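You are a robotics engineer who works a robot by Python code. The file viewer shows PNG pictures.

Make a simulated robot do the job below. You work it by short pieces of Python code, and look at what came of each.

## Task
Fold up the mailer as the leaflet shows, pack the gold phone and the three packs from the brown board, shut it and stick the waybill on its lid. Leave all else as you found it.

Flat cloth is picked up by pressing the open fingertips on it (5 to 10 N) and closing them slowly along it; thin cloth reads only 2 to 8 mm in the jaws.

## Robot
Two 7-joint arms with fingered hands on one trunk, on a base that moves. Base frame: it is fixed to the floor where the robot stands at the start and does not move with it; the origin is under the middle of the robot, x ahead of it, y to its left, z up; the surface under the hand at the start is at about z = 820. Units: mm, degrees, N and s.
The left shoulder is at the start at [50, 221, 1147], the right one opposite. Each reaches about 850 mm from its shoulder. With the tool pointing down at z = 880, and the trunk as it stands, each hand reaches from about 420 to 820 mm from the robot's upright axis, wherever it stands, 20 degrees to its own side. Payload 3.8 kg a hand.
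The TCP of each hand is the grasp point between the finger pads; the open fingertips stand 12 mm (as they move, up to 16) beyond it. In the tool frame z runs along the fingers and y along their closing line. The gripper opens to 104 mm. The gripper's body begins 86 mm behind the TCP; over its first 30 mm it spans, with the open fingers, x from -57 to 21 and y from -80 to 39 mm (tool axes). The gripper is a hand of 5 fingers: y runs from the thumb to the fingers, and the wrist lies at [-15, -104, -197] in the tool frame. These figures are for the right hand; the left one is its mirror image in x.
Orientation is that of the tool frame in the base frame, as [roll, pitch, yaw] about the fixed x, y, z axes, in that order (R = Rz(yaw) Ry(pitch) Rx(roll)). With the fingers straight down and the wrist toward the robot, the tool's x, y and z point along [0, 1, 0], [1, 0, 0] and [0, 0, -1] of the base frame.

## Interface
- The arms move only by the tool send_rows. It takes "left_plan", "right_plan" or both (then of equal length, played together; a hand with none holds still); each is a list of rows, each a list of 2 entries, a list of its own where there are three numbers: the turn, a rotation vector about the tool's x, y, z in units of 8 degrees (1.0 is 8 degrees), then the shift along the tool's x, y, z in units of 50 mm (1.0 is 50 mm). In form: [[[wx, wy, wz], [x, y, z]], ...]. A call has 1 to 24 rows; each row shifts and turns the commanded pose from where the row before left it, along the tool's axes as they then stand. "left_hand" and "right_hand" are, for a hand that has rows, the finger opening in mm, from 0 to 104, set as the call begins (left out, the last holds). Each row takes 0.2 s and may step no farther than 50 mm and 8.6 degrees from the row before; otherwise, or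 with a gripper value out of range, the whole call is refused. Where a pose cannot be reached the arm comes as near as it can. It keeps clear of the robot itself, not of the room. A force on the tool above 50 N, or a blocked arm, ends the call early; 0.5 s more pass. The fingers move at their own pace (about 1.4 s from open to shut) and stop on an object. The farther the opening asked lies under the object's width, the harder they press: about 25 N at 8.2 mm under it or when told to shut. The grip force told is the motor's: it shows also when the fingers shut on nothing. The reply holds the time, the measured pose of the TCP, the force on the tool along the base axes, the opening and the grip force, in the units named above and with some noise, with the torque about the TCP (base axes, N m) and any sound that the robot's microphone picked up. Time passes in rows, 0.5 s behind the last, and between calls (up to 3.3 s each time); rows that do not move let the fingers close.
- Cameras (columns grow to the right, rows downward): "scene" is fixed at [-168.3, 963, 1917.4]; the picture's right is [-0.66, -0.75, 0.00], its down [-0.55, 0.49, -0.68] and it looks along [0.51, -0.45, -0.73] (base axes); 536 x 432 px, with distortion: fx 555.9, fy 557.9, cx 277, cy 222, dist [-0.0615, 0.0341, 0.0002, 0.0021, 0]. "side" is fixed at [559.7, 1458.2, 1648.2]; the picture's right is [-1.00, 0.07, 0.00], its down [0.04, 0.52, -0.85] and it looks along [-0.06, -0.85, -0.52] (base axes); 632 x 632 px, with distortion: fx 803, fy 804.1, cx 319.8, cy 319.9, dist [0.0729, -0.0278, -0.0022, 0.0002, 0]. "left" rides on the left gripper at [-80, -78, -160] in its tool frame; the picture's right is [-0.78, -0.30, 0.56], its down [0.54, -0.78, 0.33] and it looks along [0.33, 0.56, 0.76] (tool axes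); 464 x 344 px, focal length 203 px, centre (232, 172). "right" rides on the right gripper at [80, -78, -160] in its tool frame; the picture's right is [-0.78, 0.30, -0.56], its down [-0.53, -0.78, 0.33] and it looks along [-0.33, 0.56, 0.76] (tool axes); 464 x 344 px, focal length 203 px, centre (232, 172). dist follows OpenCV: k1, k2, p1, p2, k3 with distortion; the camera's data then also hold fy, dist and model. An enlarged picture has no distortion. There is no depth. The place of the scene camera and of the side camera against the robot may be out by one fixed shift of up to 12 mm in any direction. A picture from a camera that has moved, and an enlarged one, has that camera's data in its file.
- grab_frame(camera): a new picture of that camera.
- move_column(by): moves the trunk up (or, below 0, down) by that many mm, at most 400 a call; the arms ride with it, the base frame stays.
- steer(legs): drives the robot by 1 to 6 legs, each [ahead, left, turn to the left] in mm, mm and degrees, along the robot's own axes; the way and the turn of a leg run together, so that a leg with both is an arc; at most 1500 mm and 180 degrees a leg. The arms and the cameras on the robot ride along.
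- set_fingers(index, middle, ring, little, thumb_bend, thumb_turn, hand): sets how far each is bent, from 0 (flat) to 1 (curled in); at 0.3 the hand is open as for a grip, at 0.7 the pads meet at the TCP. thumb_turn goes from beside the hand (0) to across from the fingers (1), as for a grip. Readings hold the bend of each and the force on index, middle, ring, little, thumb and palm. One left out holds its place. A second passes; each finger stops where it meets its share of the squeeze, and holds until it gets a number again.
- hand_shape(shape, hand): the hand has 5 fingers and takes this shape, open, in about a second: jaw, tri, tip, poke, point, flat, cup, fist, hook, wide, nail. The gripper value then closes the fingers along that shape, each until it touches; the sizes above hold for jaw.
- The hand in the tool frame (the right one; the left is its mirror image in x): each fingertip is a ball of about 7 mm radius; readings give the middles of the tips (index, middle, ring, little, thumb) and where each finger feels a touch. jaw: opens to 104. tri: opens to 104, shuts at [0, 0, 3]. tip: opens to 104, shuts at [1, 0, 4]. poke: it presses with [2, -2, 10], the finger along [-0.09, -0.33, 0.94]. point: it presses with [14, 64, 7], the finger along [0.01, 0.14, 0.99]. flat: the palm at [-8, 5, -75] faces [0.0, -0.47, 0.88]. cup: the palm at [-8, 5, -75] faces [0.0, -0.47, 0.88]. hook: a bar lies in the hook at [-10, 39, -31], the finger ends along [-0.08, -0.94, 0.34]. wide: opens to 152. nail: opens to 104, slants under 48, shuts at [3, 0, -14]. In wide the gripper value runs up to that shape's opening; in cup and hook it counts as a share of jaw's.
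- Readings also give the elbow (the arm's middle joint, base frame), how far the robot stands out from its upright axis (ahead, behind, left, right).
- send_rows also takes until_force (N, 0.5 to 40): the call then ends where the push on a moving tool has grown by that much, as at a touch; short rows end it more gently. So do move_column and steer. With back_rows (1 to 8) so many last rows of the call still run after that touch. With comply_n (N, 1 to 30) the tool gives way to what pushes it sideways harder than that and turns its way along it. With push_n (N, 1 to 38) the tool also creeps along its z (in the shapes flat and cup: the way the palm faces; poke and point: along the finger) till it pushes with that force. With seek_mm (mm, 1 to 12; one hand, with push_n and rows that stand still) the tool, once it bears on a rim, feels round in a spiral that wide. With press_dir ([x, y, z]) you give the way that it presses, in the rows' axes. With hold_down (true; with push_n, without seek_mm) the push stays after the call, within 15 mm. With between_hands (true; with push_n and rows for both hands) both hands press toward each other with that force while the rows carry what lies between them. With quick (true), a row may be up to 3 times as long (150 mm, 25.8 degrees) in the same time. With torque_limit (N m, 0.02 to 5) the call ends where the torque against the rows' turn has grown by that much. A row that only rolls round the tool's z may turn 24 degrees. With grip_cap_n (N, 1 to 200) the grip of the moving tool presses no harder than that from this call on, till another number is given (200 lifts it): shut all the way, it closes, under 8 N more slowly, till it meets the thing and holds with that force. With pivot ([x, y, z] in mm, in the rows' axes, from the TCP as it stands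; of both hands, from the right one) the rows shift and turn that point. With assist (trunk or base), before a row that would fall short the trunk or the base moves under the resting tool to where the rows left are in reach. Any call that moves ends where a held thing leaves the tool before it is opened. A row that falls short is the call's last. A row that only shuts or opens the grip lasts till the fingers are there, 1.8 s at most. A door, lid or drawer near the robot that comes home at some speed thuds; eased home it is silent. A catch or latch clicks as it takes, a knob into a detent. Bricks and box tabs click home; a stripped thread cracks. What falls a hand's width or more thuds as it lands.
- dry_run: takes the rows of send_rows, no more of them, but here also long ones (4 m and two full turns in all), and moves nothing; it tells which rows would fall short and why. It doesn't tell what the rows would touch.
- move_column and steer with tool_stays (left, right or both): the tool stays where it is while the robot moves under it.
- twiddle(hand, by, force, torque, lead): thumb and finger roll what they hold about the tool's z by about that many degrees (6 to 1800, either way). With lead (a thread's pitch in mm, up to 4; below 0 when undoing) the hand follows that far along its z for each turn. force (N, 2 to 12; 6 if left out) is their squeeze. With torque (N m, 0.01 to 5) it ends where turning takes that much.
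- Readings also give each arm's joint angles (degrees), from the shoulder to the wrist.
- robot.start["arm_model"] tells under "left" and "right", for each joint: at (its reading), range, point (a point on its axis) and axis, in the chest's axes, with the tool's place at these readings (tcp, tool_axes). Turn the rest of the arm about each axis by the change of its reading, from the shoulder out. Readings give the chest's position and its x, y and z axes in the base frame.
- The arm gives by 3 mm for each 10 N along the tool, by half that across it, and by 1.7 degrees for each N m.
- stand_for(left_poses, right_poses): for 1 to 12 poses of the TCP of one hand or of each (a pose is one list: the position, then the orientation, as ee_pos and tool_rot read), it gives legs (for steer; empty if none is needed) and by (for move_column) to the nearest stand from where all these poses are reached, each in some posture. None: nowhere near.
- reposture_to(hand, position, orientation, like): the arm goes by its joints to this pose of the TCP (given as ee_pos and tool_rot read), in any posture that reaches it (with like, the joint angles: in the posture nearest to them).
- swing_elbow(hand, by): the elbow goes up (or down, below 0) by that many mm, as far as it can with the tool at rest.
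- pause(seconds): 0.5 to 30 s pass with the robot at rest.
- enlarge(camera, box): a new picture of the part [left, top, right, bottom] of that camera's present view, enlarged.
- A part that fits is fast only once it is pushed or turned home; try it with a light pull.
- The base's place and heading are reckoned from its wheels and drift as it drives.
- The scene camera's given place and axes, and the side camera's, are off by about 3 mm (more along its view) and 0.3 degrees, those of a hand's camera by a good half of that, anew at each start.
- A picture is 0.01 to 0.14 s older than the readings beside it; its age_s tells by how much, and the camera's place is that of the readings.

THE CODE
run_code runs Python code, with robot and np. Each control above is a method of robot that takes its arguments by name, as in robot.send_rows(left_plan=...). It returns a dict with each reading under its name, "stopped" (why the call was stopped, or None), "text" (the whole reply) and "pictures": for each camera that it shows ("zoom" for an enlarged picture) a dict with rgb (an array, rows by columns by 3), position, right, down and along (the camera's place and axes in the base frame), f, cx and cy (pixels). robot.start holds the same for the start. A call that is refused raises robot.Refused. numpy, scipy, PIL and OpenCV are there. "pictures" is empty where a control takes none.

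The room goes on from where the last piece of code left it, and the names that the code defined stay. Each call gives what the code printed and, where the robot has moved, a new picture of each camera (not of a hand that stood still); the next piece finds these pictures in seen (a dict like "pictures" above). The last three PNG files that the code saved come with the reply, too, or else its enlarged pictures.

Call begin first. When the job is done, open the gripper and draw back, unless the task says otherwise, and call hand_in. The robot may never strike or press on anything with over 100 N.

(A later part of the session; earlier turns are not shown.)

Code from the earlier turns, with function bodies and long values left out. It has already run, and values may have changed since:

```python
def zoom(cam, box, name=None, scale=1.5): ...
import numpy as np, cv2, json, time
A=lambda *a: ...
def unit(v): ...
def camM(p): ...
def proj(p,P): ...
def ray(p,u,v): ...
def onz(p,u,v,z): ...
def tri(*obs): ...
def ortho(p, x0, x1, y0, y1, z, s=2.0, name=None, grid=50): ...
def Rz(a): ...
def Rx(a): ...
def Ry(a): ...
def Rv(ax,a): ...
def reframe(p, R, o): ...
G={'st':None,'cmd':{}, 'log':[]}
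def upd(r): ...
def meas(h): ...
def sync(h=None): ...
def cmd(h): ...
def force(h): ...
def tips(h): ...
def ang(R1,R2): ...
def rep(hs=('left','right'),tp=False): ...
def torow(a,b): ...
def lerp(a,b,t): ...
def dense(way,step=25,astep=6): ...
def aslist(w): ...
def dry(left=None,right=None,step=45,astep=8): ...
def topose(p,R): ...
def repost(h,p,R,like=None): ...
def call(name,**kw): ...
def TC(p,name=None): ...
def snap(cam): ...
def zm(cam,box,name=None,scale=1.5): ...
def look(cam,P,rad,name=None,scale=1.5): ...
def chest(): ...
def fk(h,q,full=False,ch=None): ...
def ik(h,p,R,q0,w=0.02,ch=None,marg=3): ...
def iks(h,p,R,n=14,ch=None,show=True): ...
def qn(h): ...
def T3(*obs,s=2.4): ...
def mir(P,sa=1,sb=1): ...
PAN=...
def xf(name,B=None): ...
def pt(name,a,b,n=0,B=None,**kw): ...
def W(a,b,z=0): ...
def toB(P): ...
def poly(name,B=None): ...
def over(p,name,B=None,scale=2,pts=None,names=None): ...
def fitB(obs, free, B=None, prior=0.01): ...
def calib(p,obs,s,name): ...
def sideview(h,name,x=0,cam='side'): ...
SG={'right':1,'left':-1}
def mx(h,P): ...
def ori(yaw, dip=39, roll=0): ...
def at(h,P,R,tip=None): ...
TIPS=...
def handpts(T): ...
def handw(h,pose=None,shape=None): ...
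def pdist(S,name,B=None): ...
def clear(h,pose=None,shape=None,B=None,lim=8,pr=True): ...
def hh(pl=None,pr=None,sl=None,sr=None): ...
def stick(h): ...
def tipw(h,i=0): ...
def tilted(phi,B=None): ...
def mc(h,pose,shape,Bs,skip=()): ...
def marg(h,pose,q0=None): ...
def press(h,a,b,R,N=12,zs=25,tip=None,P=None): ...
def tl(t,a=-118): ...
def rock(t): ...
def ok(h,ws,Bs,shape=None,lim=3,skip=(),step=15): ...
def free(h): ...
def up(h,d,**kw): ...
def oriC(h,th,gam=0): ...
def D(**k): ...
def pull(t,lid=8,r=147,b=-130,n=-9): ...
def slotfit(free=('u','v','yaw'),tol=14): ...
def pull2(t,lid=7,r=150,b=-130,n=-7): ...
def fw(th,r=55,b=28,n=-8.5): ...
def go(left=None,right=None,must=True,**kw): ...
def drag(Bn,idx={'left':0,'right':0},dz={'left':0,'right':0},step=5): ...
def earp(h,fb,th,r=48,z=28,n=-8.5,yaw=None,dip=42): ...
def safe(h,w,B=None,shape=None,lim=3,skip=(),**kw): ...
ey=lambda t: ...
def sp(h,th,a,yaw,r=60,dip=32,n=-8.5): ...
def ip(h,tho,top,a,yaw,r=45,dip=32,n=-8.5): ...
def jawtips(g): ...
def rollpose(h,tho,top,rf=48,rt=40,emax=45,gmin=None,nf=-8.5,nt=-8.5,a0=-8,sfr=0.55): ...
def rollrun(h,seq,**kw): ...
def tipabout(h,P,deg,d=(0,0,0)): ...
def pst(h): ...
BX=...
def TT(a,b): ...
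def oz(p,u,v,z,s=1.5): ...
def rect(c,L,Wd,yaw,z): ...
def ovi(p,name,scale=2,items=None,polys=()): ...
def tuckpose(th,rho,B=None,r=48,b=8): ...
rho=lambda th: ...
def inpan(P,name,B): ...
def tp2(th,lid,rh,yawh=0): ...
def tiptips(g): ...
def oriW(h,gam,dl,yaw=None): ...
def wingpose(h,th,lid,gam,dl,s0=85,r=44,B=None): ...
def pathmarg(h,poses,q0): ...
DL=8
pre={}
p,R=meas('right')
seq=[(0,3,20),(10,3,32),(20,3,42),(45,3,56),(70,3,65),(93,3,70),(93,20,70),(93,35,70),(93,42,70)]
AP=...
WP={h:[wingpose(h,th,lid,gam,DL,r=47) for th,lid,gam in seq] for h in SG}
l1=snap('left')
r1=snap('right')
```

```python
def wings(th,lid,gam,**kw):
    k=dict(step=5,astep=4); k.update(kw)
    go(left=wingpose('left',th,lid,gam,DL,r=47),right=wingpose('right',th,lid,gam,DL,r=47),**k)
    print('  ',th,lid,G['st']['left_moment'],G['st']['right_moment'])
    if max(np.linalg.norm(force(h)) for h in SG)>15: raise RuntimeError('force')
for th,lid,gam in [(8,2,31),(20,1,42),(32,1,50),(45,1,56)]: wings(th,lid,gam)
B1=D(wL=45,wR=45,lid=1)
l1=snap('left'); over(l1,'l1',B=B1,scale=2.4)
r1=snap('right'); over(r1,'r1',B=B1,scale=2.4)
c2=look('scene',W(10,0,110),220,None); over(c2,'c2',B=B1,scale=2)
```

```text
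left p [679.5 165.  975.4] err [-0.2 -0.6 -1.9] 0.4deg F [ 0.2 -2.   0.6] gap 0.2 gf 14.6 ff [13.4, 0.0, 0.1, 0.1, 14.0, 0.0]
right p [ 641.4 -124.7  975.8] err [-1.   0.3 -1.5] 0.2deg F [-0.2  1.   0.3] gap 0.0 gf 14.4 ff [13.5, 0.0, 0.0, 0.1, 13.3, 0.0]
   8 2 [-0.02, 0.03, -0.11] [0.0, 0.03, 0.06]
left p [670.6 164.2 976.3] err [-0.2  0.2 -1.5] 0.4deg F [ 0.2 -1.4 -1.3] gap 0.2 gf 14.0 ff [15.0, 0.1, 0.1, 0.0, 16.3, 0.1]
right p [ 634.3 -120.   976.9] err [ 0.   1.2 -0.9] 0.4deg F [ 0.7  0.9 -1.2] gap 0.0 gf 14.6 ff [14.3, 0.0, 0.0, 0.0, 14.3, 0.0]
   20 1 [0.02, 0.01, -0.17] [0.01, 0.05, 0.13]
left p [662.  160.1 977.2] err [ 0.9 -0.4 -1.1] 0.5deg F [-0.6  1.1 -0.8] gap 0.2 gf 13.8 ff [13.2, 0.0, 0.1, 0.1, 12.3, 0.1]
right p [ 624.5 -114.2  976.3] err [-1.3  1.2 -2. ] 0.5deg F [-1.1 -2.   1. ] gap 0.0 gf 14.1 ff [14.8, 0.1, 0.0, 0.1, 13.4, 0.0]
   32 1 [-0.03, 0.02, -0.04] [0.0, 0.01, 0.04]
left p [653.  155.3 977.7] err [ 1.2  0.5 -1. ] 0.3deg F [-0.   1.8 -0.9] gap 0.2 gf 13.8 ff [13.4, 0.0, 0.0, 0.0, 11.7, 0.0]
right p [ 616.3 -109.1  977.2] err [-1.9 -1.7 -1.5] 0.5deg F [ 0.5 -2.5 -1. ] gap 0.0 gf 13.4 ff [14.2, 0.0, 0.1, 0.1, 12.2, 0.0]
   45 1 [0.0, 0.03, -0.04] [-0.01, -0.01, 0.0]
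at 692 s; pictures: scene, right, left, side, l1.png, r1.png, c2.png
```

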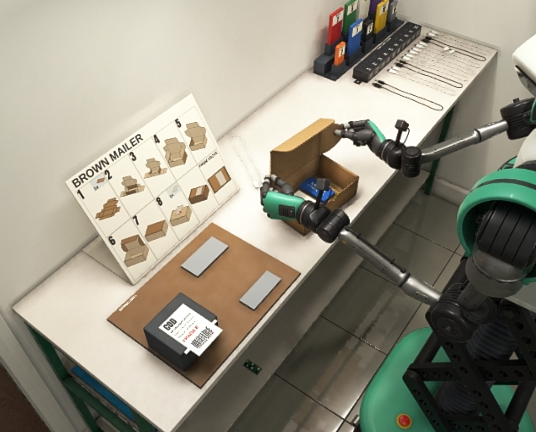

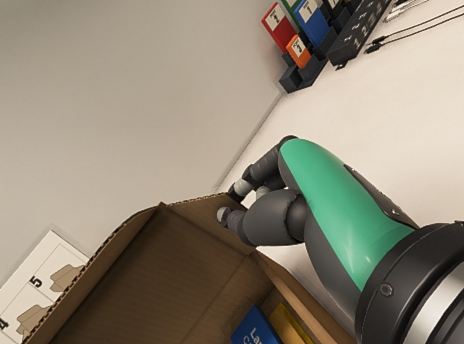

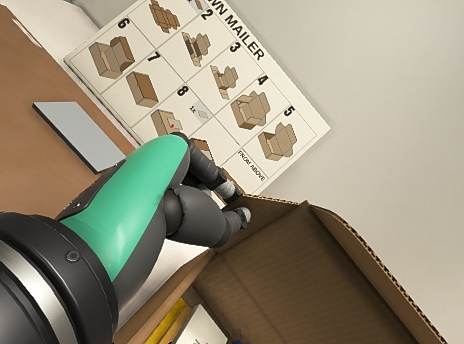

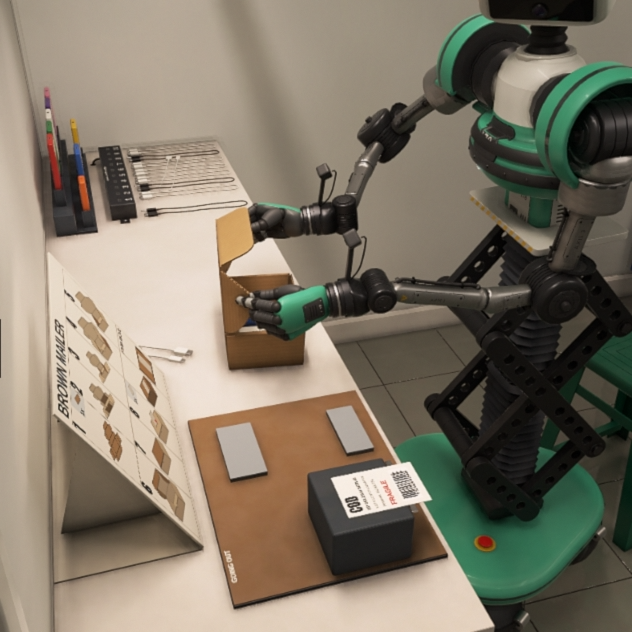

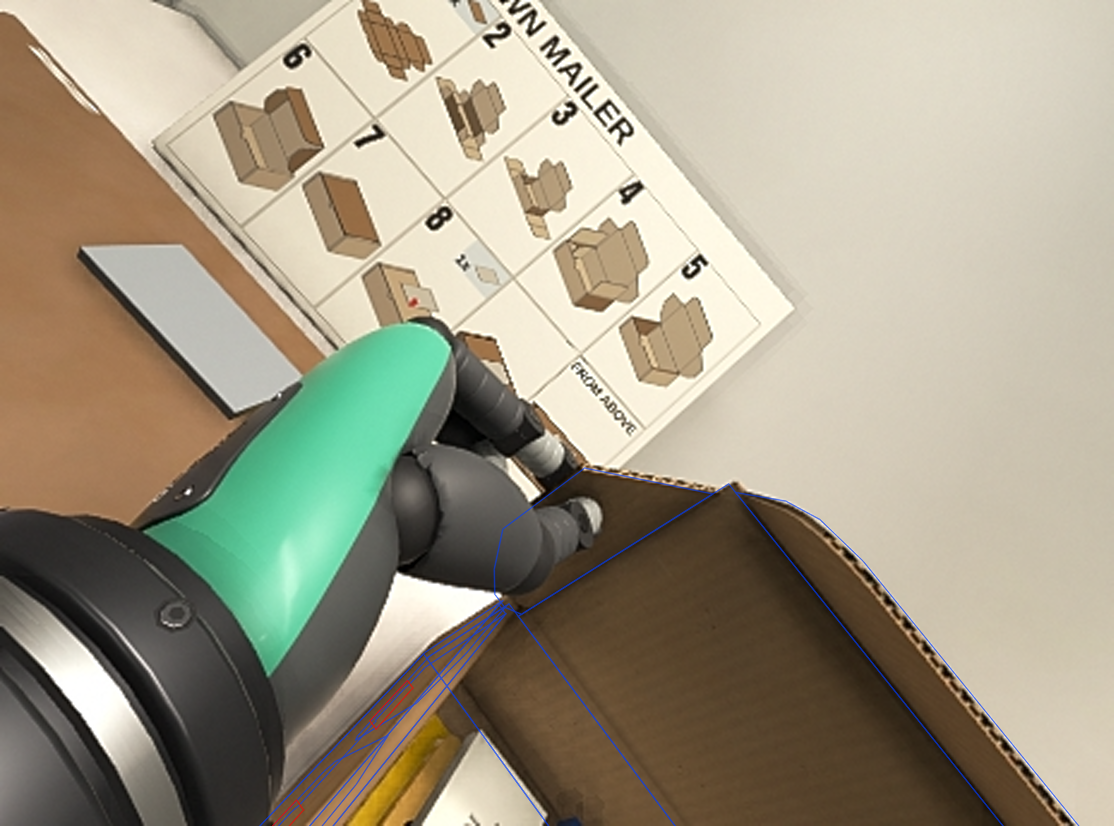

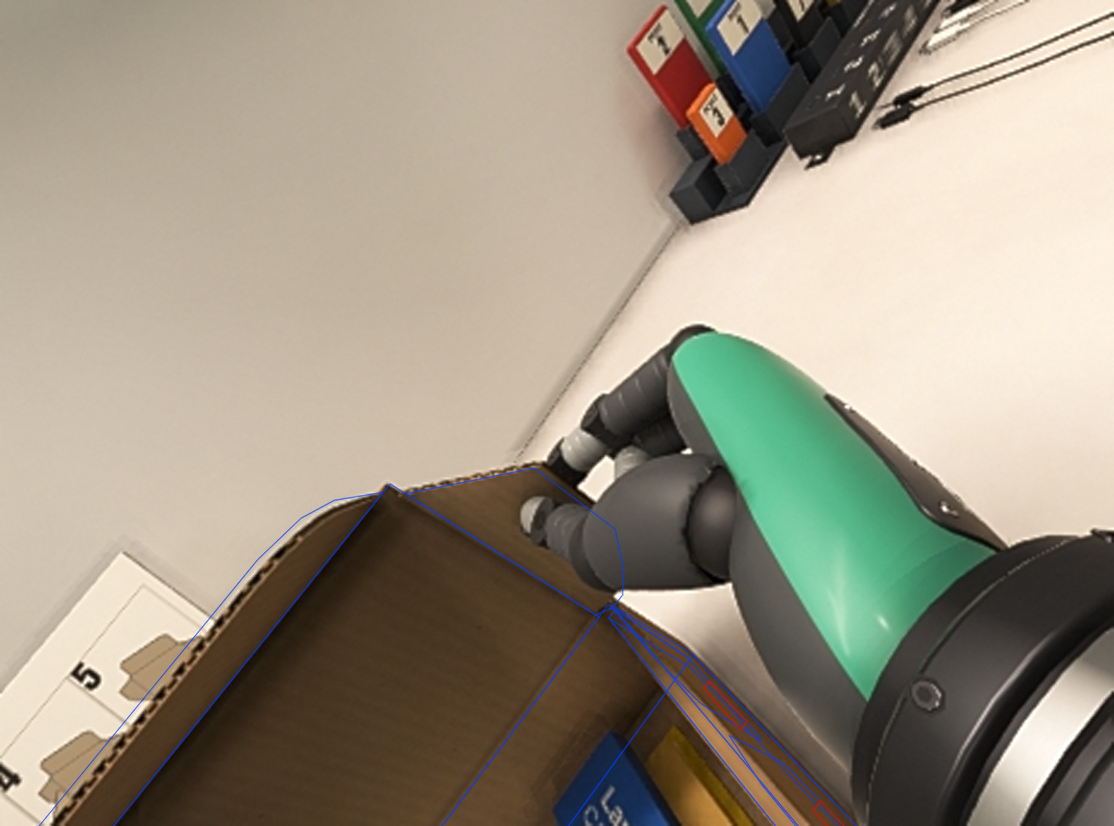

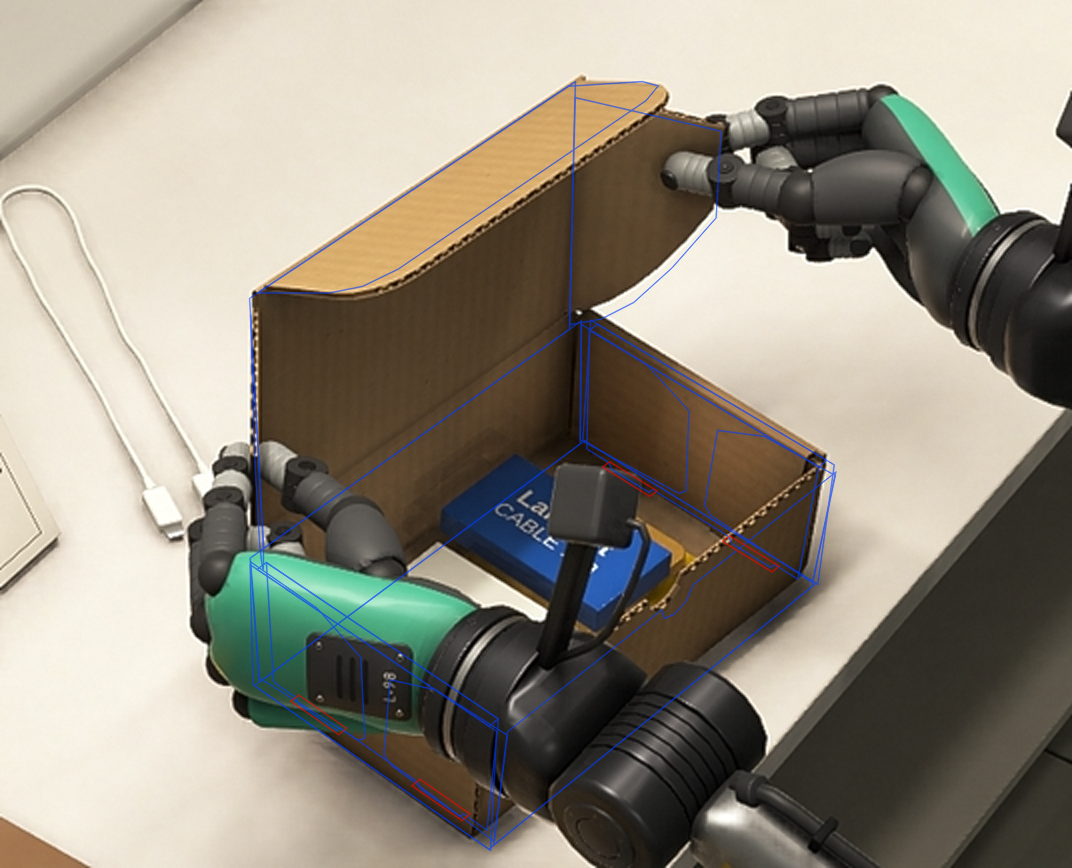

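```python
BX.update(u=BX['u']+1.5,tuck=67)
for th,lid,gam in [(57,2,61),(70,2,65),(82,2,68),(94,2,70)]: wings(th,lid,gam)
B1=D(wL=94,wR=94,lid=2)
l1=snap('left'); over(l1,'l1',B=B1,scale=2.4)
r1=snap('right'); over(r1,'r1',B=B1,scale=2.4)
c2=look('scene',W(10,0,110),220,None); over(c2,'c2',B=B1,scale=2)
print(qn('left'),qn('right'))
```

```text
left p [643.7 148.7 978.3] err [-0.7  0.7 -0.1] 0.1deg F [ 0.9  2.9 -1.5] gap 0.2 gf 14.0 ff [14.1, 0.0, 0.0, 0.1, 11.4, 0.0]
right p [612.  -98.6 977.1] err [-0.9 -0.1 -1.3] 0.4deg F [ 0.4 -2.1 -0.9] gap 0.0 gf 13.9 ff [14.1, 0.0, 0.0, 0.1, 11.7, 0.1]
   57 2 [-0.02, 0.04, 0.04] [0.01, -0.02, 0.0]
left p [639.6 140.  978.1] err [ 1.2  1.1 -0.5] 0.5deg F [ 1.   3.7 -1.2] gap 0.2 gf 14.3 ff [15.3, 0.0, 0.0, 0.1, 11.8, 0.0]
right p [607.9 -88.8 976.9] err [-1.4 -0.5 -1.7] 0.1deg F [-0.7 -2.8  0.2] gap 0.0 gf 14.4 ff [14.5, 0.1, 0.0, 0.0, 12.0, 0.1]
   70 2 [-0.02, 0.01, 0.07] [-0.04, -0.04, -0.04]
left p [636.1 130.8 976.9] err [ 1.3  1.2 -1.8] 0.5deg F [ 1.1  2.9 -1.8] gap 0.2 gf 14.4 ff [16.2, 0.1, 0.1, 0.0, 12.8, 0.0]
right p [607.2 -78.4 975.4] err [-0.9  0.  -3.3] 0.2deg F [-0.6 -2.2  1. ] gap 0.0 gf 14.5 ff [15.7, 0.1, 0.0, 0.0, 12.5, 0.1]
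   82 2 [0.0, -0.01, 0.1] [0.01, -0.03, -0.04]
left p [634.6 123.1 978.3] err [ 1.5  3.3 -0.4] 0.6deg F [ 0.   4.  -0.1] gap 0.2 gf 14.1 ff [18.9, 0.0, 0.0, 0.0, 14.2, 0.0]
right p [608.5 -69.6 978.3] err [-0.5 -1.1 -0.4] 0.7deg F [-1.2 -5.4  0.9] gap 0.0 gf 13.6 ff [16.9, 0.0, 0.1, 0.1, 12.1, 0.1]
   94 2 [-0.06, 0.03, 0.15] [-0.02, 0.01, -0.17]
[  5.7   5.7 -25.6 103.  -58.8 -41.4 148. ] [ 36.1  25.8 -68.7 100.8 135.7  90.2  -4.9]
at 697 s; pictures: scene, right, left, side, l1.png, r1.png, c2.png
```

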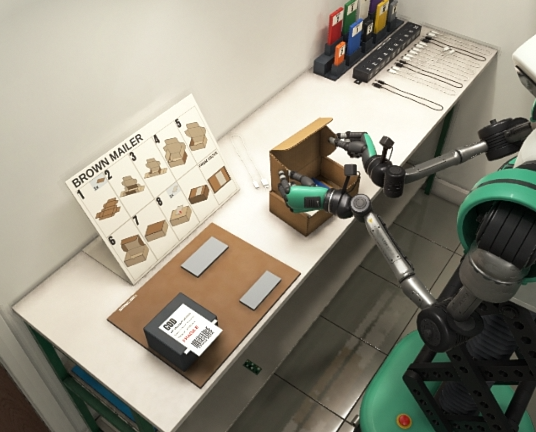

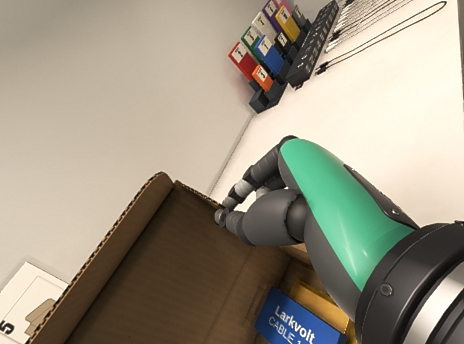

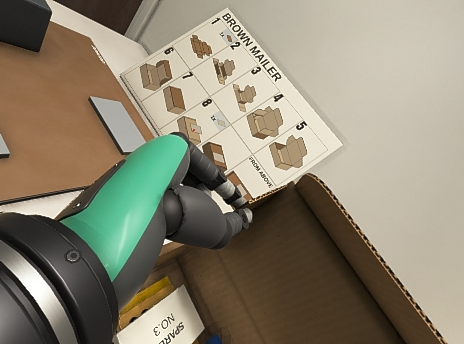

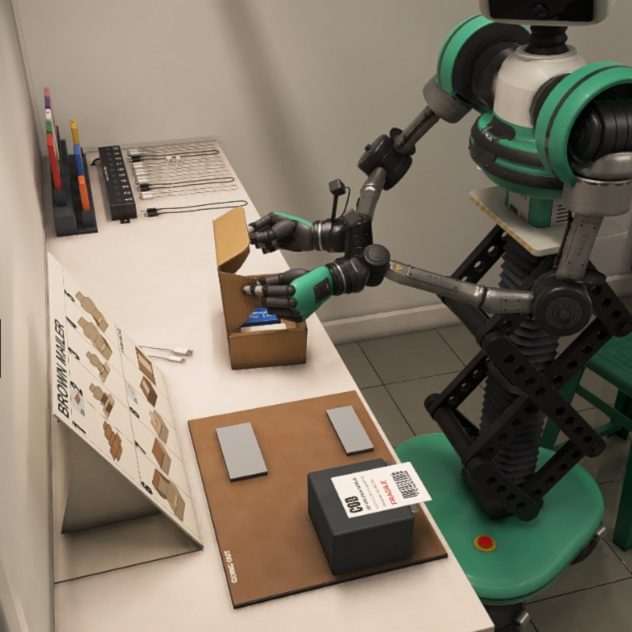

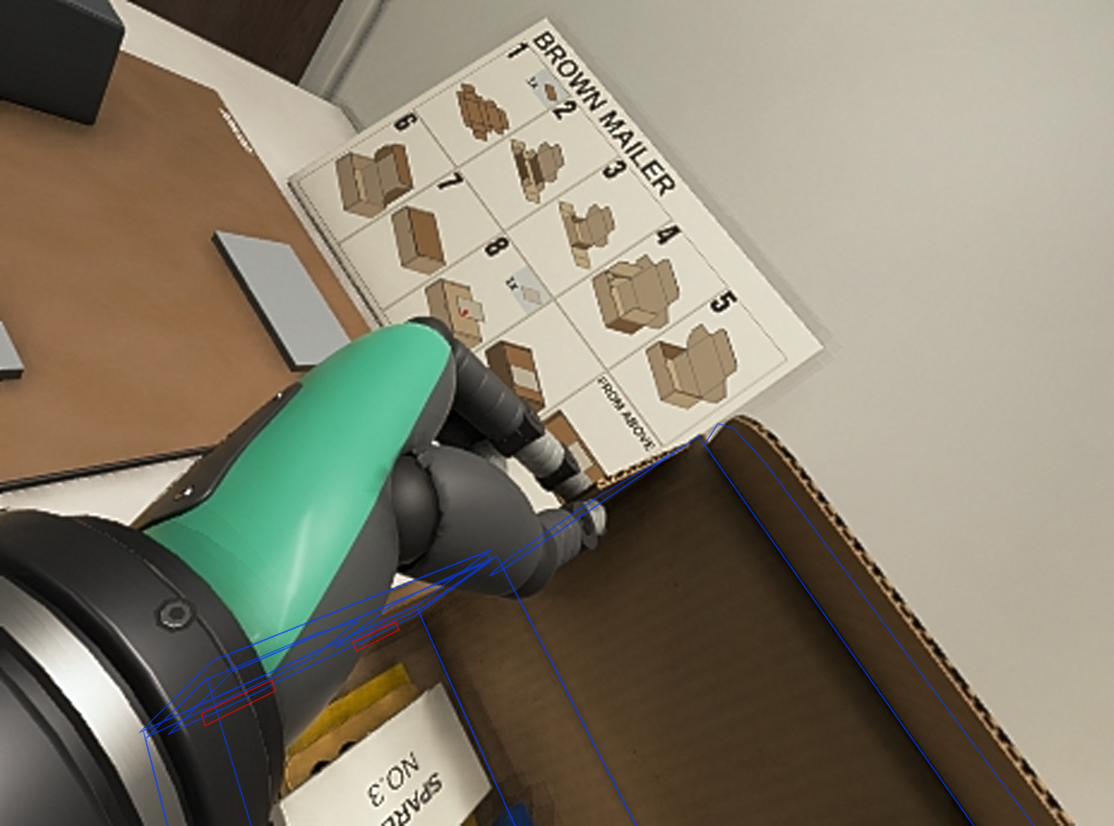

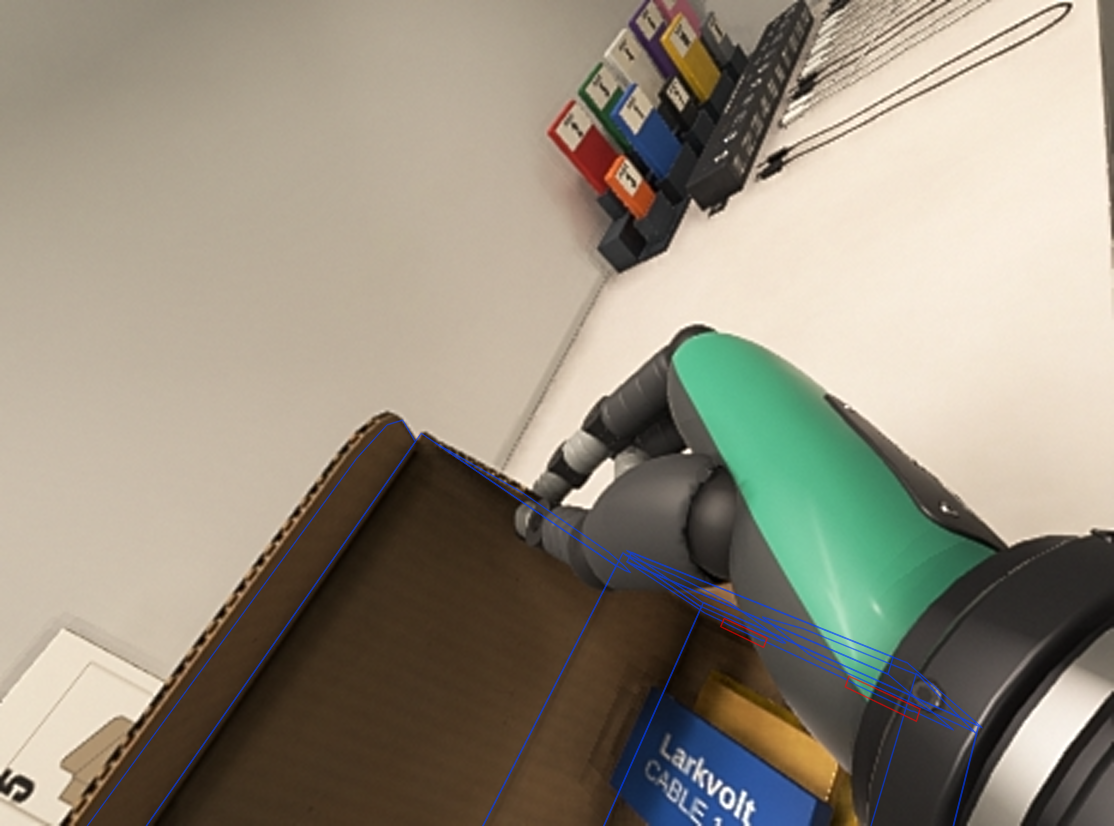

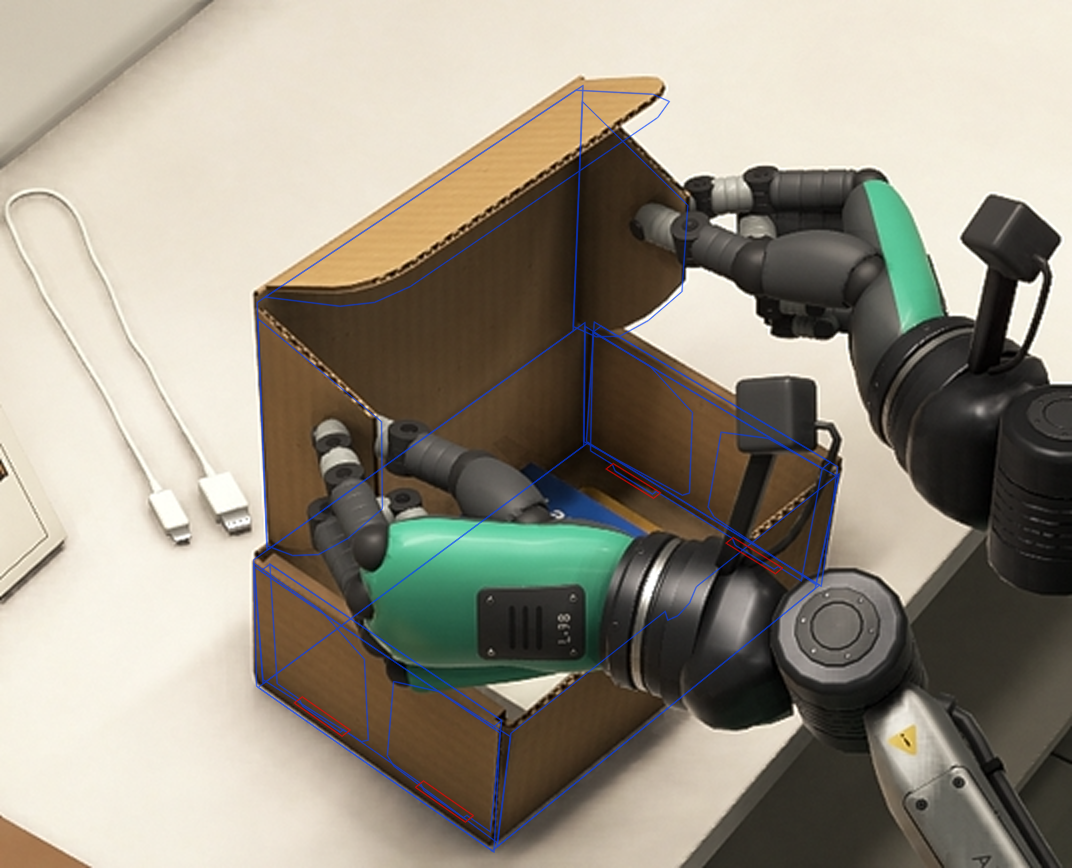

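```python
BX.update(tuck=59,wL=91,wR=91,lid=2)
for h,nm in (('left','wL'),('right','wR')):
    a_,b_=tipw(h,0),tipw(h,4); print(h,toB((a_+b_)/2),inpan((a_+b_)/2,nm,BX),G['st'][h+'_fingertips'])
TIPS['tip']=[[1.3,7,3.5],[-9,-4,-52],[-25,-7,-60],[-36,-8,-65],[0,-7,3]]
path=[(97,2,8),(97,10,8),(97,20,10),(97,30,14),(97,38,18),(97,45,22)]
Lp=[wingpose('left',th,lid,70,dl,r=47) for th,lid,dl in path]; Rp=[wingpose('right',th,lid,70,dl,r=47) for th,lid,dl in path]
print(dry(left=Lp,right=Rp))
for (th,lid,dl),PL_,PR_ in zip(path,Lp,Rp):
    B1=D(lid=lid); o=[]
    for h,P in (('left',PL_),('right',PR_)):
        S_=handw(h,P,'tip'); o.append(sorted((round(float(pdist(S_,k,B1).min()),1),k) for k in PAN if k not in('wL','wR'))[:2])
    print(lid,o,hh(PL_,PR_,'tip','tip'),marg('left',PL_)[1],marg('right',PR_)[1])
```

```text
left [ 28.4  95.3 159.5] [224.3 143.6   0.9] [[-2.6, 4.6, 4.4], [9.2, -2.9, -57.8], [23.9, -4.4, -64.9], [36.9, -6.2, -71.6], [-1.7, -8.8, 2.0]]
right [ 27.4 -95.3 159.3] [ 224.  -144.6    0.9] [[1.4, 6.7, 2.9], [-9.4, -3.0, -59.1], [-24.9, -4.8, -65.8], [-37.0, -5.1, -70.0], [2.3, -6.3, 2.7]]
every row is in reach
left fingertips at the last pose, as now bent (base frame): [[553.0, 248.0, 926.0], [492.0, 257.0, 939.0], [479.0, 259.0, 927.0], [469.0, 260.0, 918.0], [549.0, 235.0, 926.0]]
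right fingertips at the last pose, as now bent (base frame): [[568.0, 57.0, 925.0], [508.0, 40.0, 939.0], [496.0, 37.0, 927.0], [488.0, 34.0, 917.0], [563.0, 69.0, 926.0]]
2 [[(35.9, 'lid'), (41.4, 'oL')], [(35.9, 'lid'), (41.7, 'oR')]] (44.3, 'wrist', 'wrist') 24 25
10 [[(34.5, 'oL'), (34.5, 'sL')], [(34.9, 'oR'), (34.9, 'sR')]] (44.3, 'wrist', 'wrist') 23 24
20 [[(25.6, 'oL'), (25.6, 'sL')], [(26.0, 'oR'), (26.0, 'sR')]] (43.9, 'wrist', 'wrist') 24 22
30 [[(16.5, 'oL'), (16.5, 'sL')], [(17.2, 'oR'), (17.2, 'sR')]] (42.6, 'wrist', 'wrist') 29 21
38 [[(9.2, 'oL'), (9.2, 'sL')], [(10.1, 'oR'), (10.2, 'sR')]] (40.7, 'wrist', 'wrist') 31 20
45 [[(3.3, 'oL'), (4.1, 'sL')], [(4.4, 'oR'), (5.6, 'sR')]] (38.1, 'wrist', 'wrist') 32 19
at 697 s; pictures: scene, side
```

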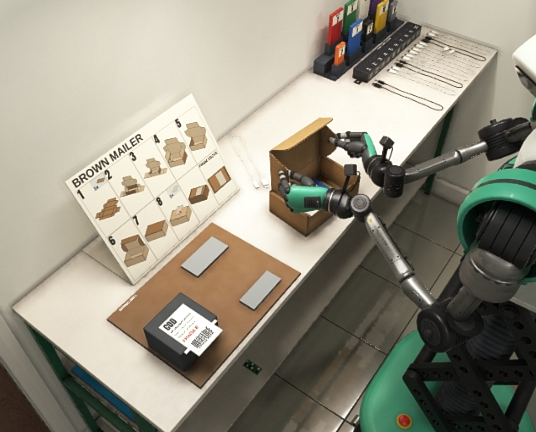

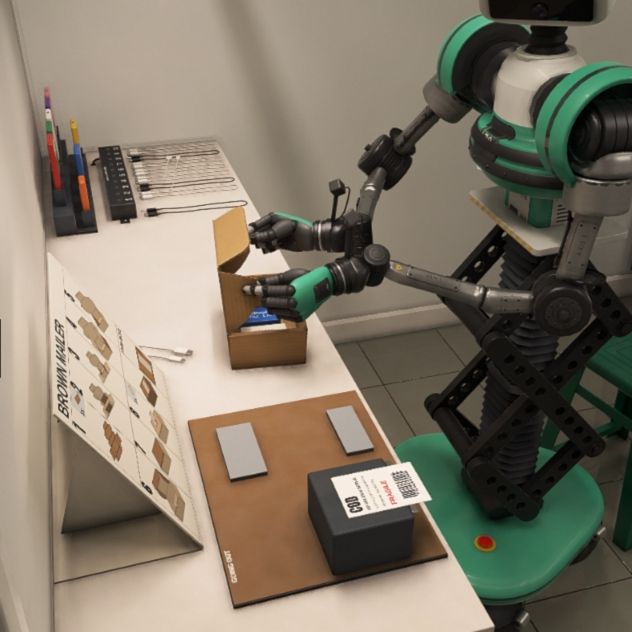

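```python
def wings(th,lid,gam,dl=8,**kw):
    k=dict(step=4,astep=4); k.update(kw)
    go(left=wingpose('left',th,lid,gam,dl,s0=86,r=47),right=wingpose('right',th,lid,gam,dl,s0=86,r=47),**k)
    print('  ',th,lid,G['st']['left_moment'],G['st']['right_moment'])
    if max(np.linalg.norm(force(h)) for h in SG)>12: raise RuntimeError('force')
for th,lid,dl in [(95,9,8),(95,16,9),(95,23,11),(95,30,14)]: wings(th,lid,70,dl)
B1=D(lid=30)
c2=look('scene',W(10,0,110),200,None); over(c2,'c2',B=B1,scale=2)
s1=look('side',W(10,0,110),180,None); over(s1,'s1',B=B1,scale=1.5)
```

```text
left p [622.2 122.8 972.1] err [-0.6  2.5 -1.6] 0.6deg F [2.  4.8 1.4] gap 0.2 gf 14.2 ff [18.9, 0.1, 0.0, 0.1, 14.4, 0.0]
right p [598.4 -67.6 972.4] err [-0.5 -1.3 -1.3] 0.8deg F [-0.1 -5.3  1.3] gap 0.0 gf 13.9 ff [18.3, 0.0, 0.0, 0.1, 13.4, 0.1]
   95 9 [-0.02, -0.06, 0.18] [-0.02, -0.09, -0.16]
left p [613.6 123.5 967. ] err [0.2 2.  0.4] 0.5deg F [-0.3  4.7  1.8] gap 0.2 gf 14.0 ff [19.3, 0.0, 0.0, 0.0, 14.5, 0.0]
right p [589.1 -66.4 967.9] err [-0.4 -1.3  1.3] 0.9deg F [ 1.4 -5.2  3.2] gap 0.6 gf 14.1 ff [18.0, 0.0, 0.0, 0.1, 13.3, 0.0]
   95 16 [0.02, -0.1, 0.17] [0.02, -0.18, -0.16]
left p [604.8 124.1 960.3] err [-0.1  1.5  1.9] 0.6deg F [-1.1  4.7  2.2] gap 0.2 gf 13.8 ff [19.3, 0.0, 0.0, 0.0, 14.7, 0.0]
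right p [581.1 -65.2 960.3] err [ 0.1 -1.1  1.9] 1.0deg F [ 0.7 -5.1  4.5] gap 1.0 gf 14.0 ff [18.5, 0.0, 0.1, 0.0, 13.7, 0.0]
   95 23 [-0.01, -0.13, 0.17] [0.01, -0.13, -0.17]
left p [594.7 125.8 950.3] err [-2.7  2.3  1.1] 0.6deg F [-0.8  4.   3.5] gap 0.2 gf 13.9 ff [17.9, 0.1, 0.0, 0.1, 14.2, 0.0]
right p [572.  -63.7 949.7] err [-1.6 -0.6  0.5] 0.9deg F [-0.5 -4.2  4. ] gap 1.0 gf 14.2 ff [18.3, 0.0, 0.1, 0.1, 14.2, 0.0]
   95 30 [-0.04, -0.13, 0.14] [0.03, -0.16, -0.19]
at 701 s; pictures: scene, right, left, side, c2.png, s1.png
```

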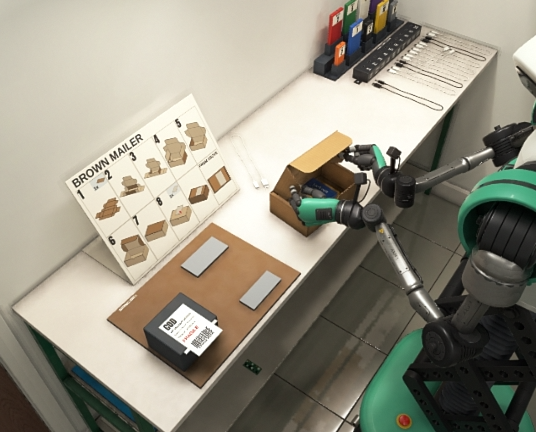

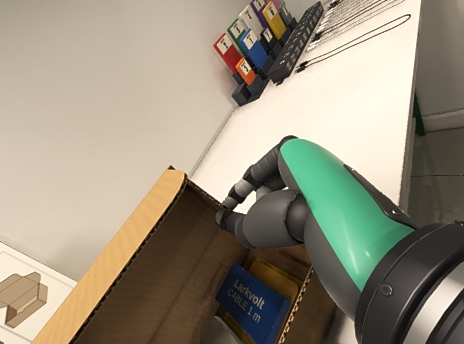

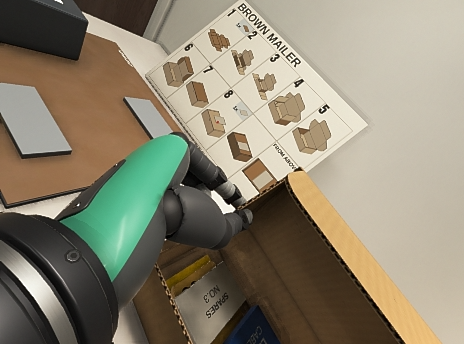

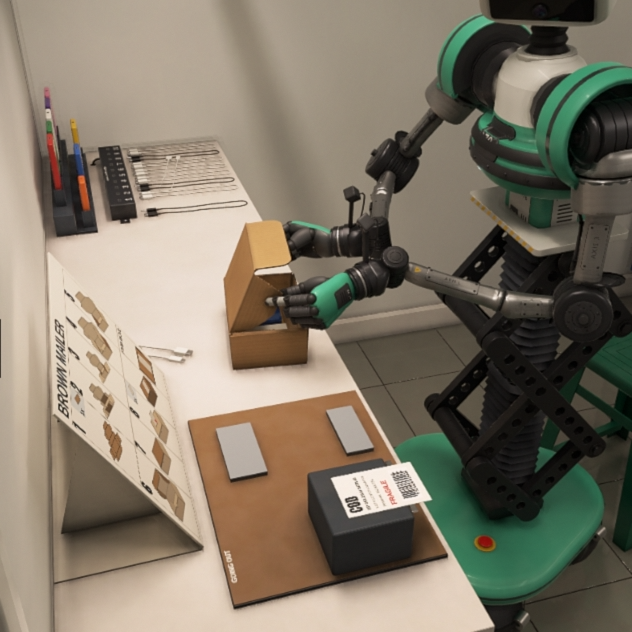

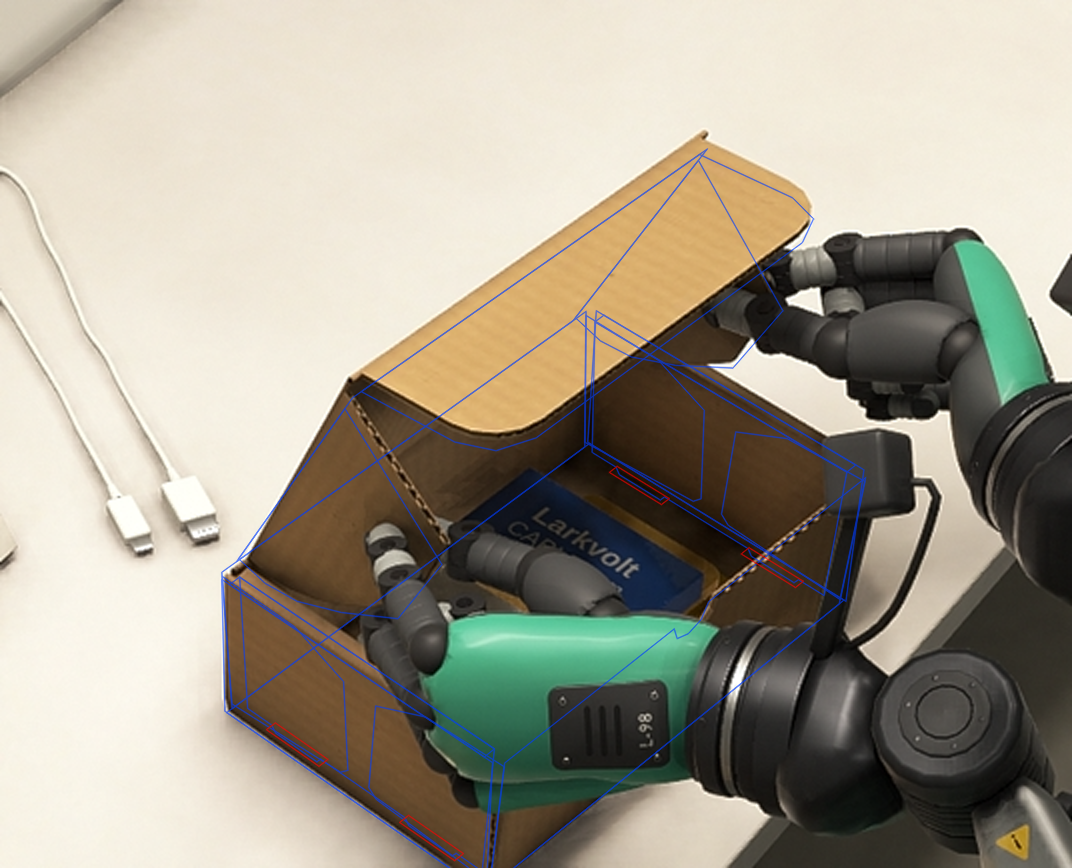

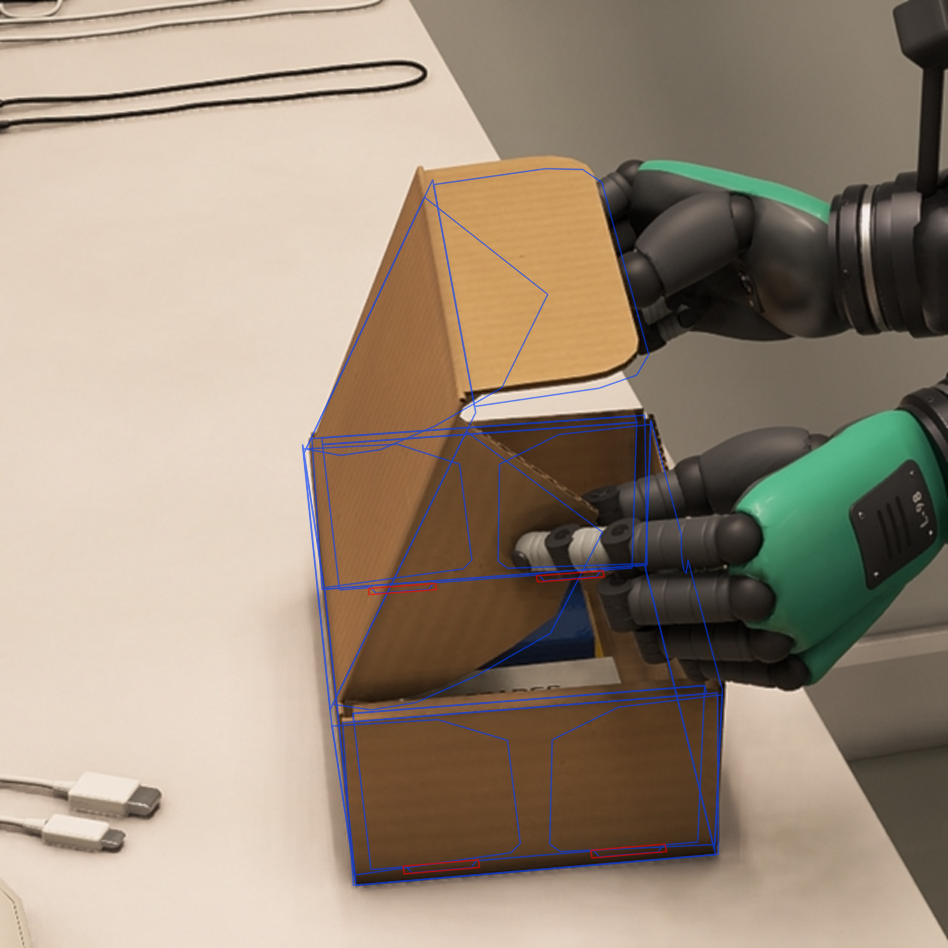

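```python
for th,lid,dl in [(95,36,17),(95,41,20),(95,46,24)]: wings(th,lid,70,dl)
B1=D(lid=39,B=89)
c2=look('scene',W(10,0,110),200,None); over(c2,'c2',B=B1,scale=2)
s1=look('side',W(10,0,110),180,None); over(s1,'s1',B=B1,scale=1.5)
```

```text
left p [590.4 125.1 943.1] err [-1.7  0.9  2.3] 0.9deg F [-2.1  3.7  3.7] gap 0.2 gf 14.9 ff [17.6, 0.0, 0.0, 0.1, 14.1, 0.0]
right p [566.7 -62.9 943.5] err [-1.5 -0.5  2.7] 0.8deg F [-1.8 -3.8  4.8] gap 1.0 gf 13.9 ff [18.1, 0.1, 0.0, 0.0, 15.6, 0.0]
   95 36 [0.04, -0.14, 0.17] [0.0, -0.17, -0.2]
left p [587.1 126.1 936.7] err [-1.1  1.5  3.4] 1.0deg F [-1.2  3.9  3.6] gap 0.2 gf 13.5 ff [18.2, 0.0, 0.0, 0.1, 15.3, 0.1]
right p [562.4 -62.8 936.4] err [-2.  -0.9  3.1] 0.9deg F [-1.6 -4.1  5. ] gap 1.0 gf 14.4 ff [18.6, 0.0, 0.0, 0.0, 16.6, 0.0]
   95 41 [0.07, -0.2, 0.21] [-0.01, -0.2, -0.19]
left p [584.8 126.4 928.2] err [-0.5  1.4  2.6] 0.9deg F [-1.   5.4  4.5] gap 0.2 gf 14.0 ff [17.9, 0.0, 0.0, 0.0, 14.2, 0.0]
right p [559.4 -64.5 926.9] err [-1.9 -3.   1.3] 0.8deg F [-1.7 -4.2  2.9] gap 1.1 gf 13.9 ff [19.2, 0.1, 0.0, 0.1, 14.8, 0.0]
   95 46 [0.04, -0.12, 0.19] [0.01, -0.19, -0.23]
at 704 s; pictures: scene, right, left, side, c2.png, s1.png
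```

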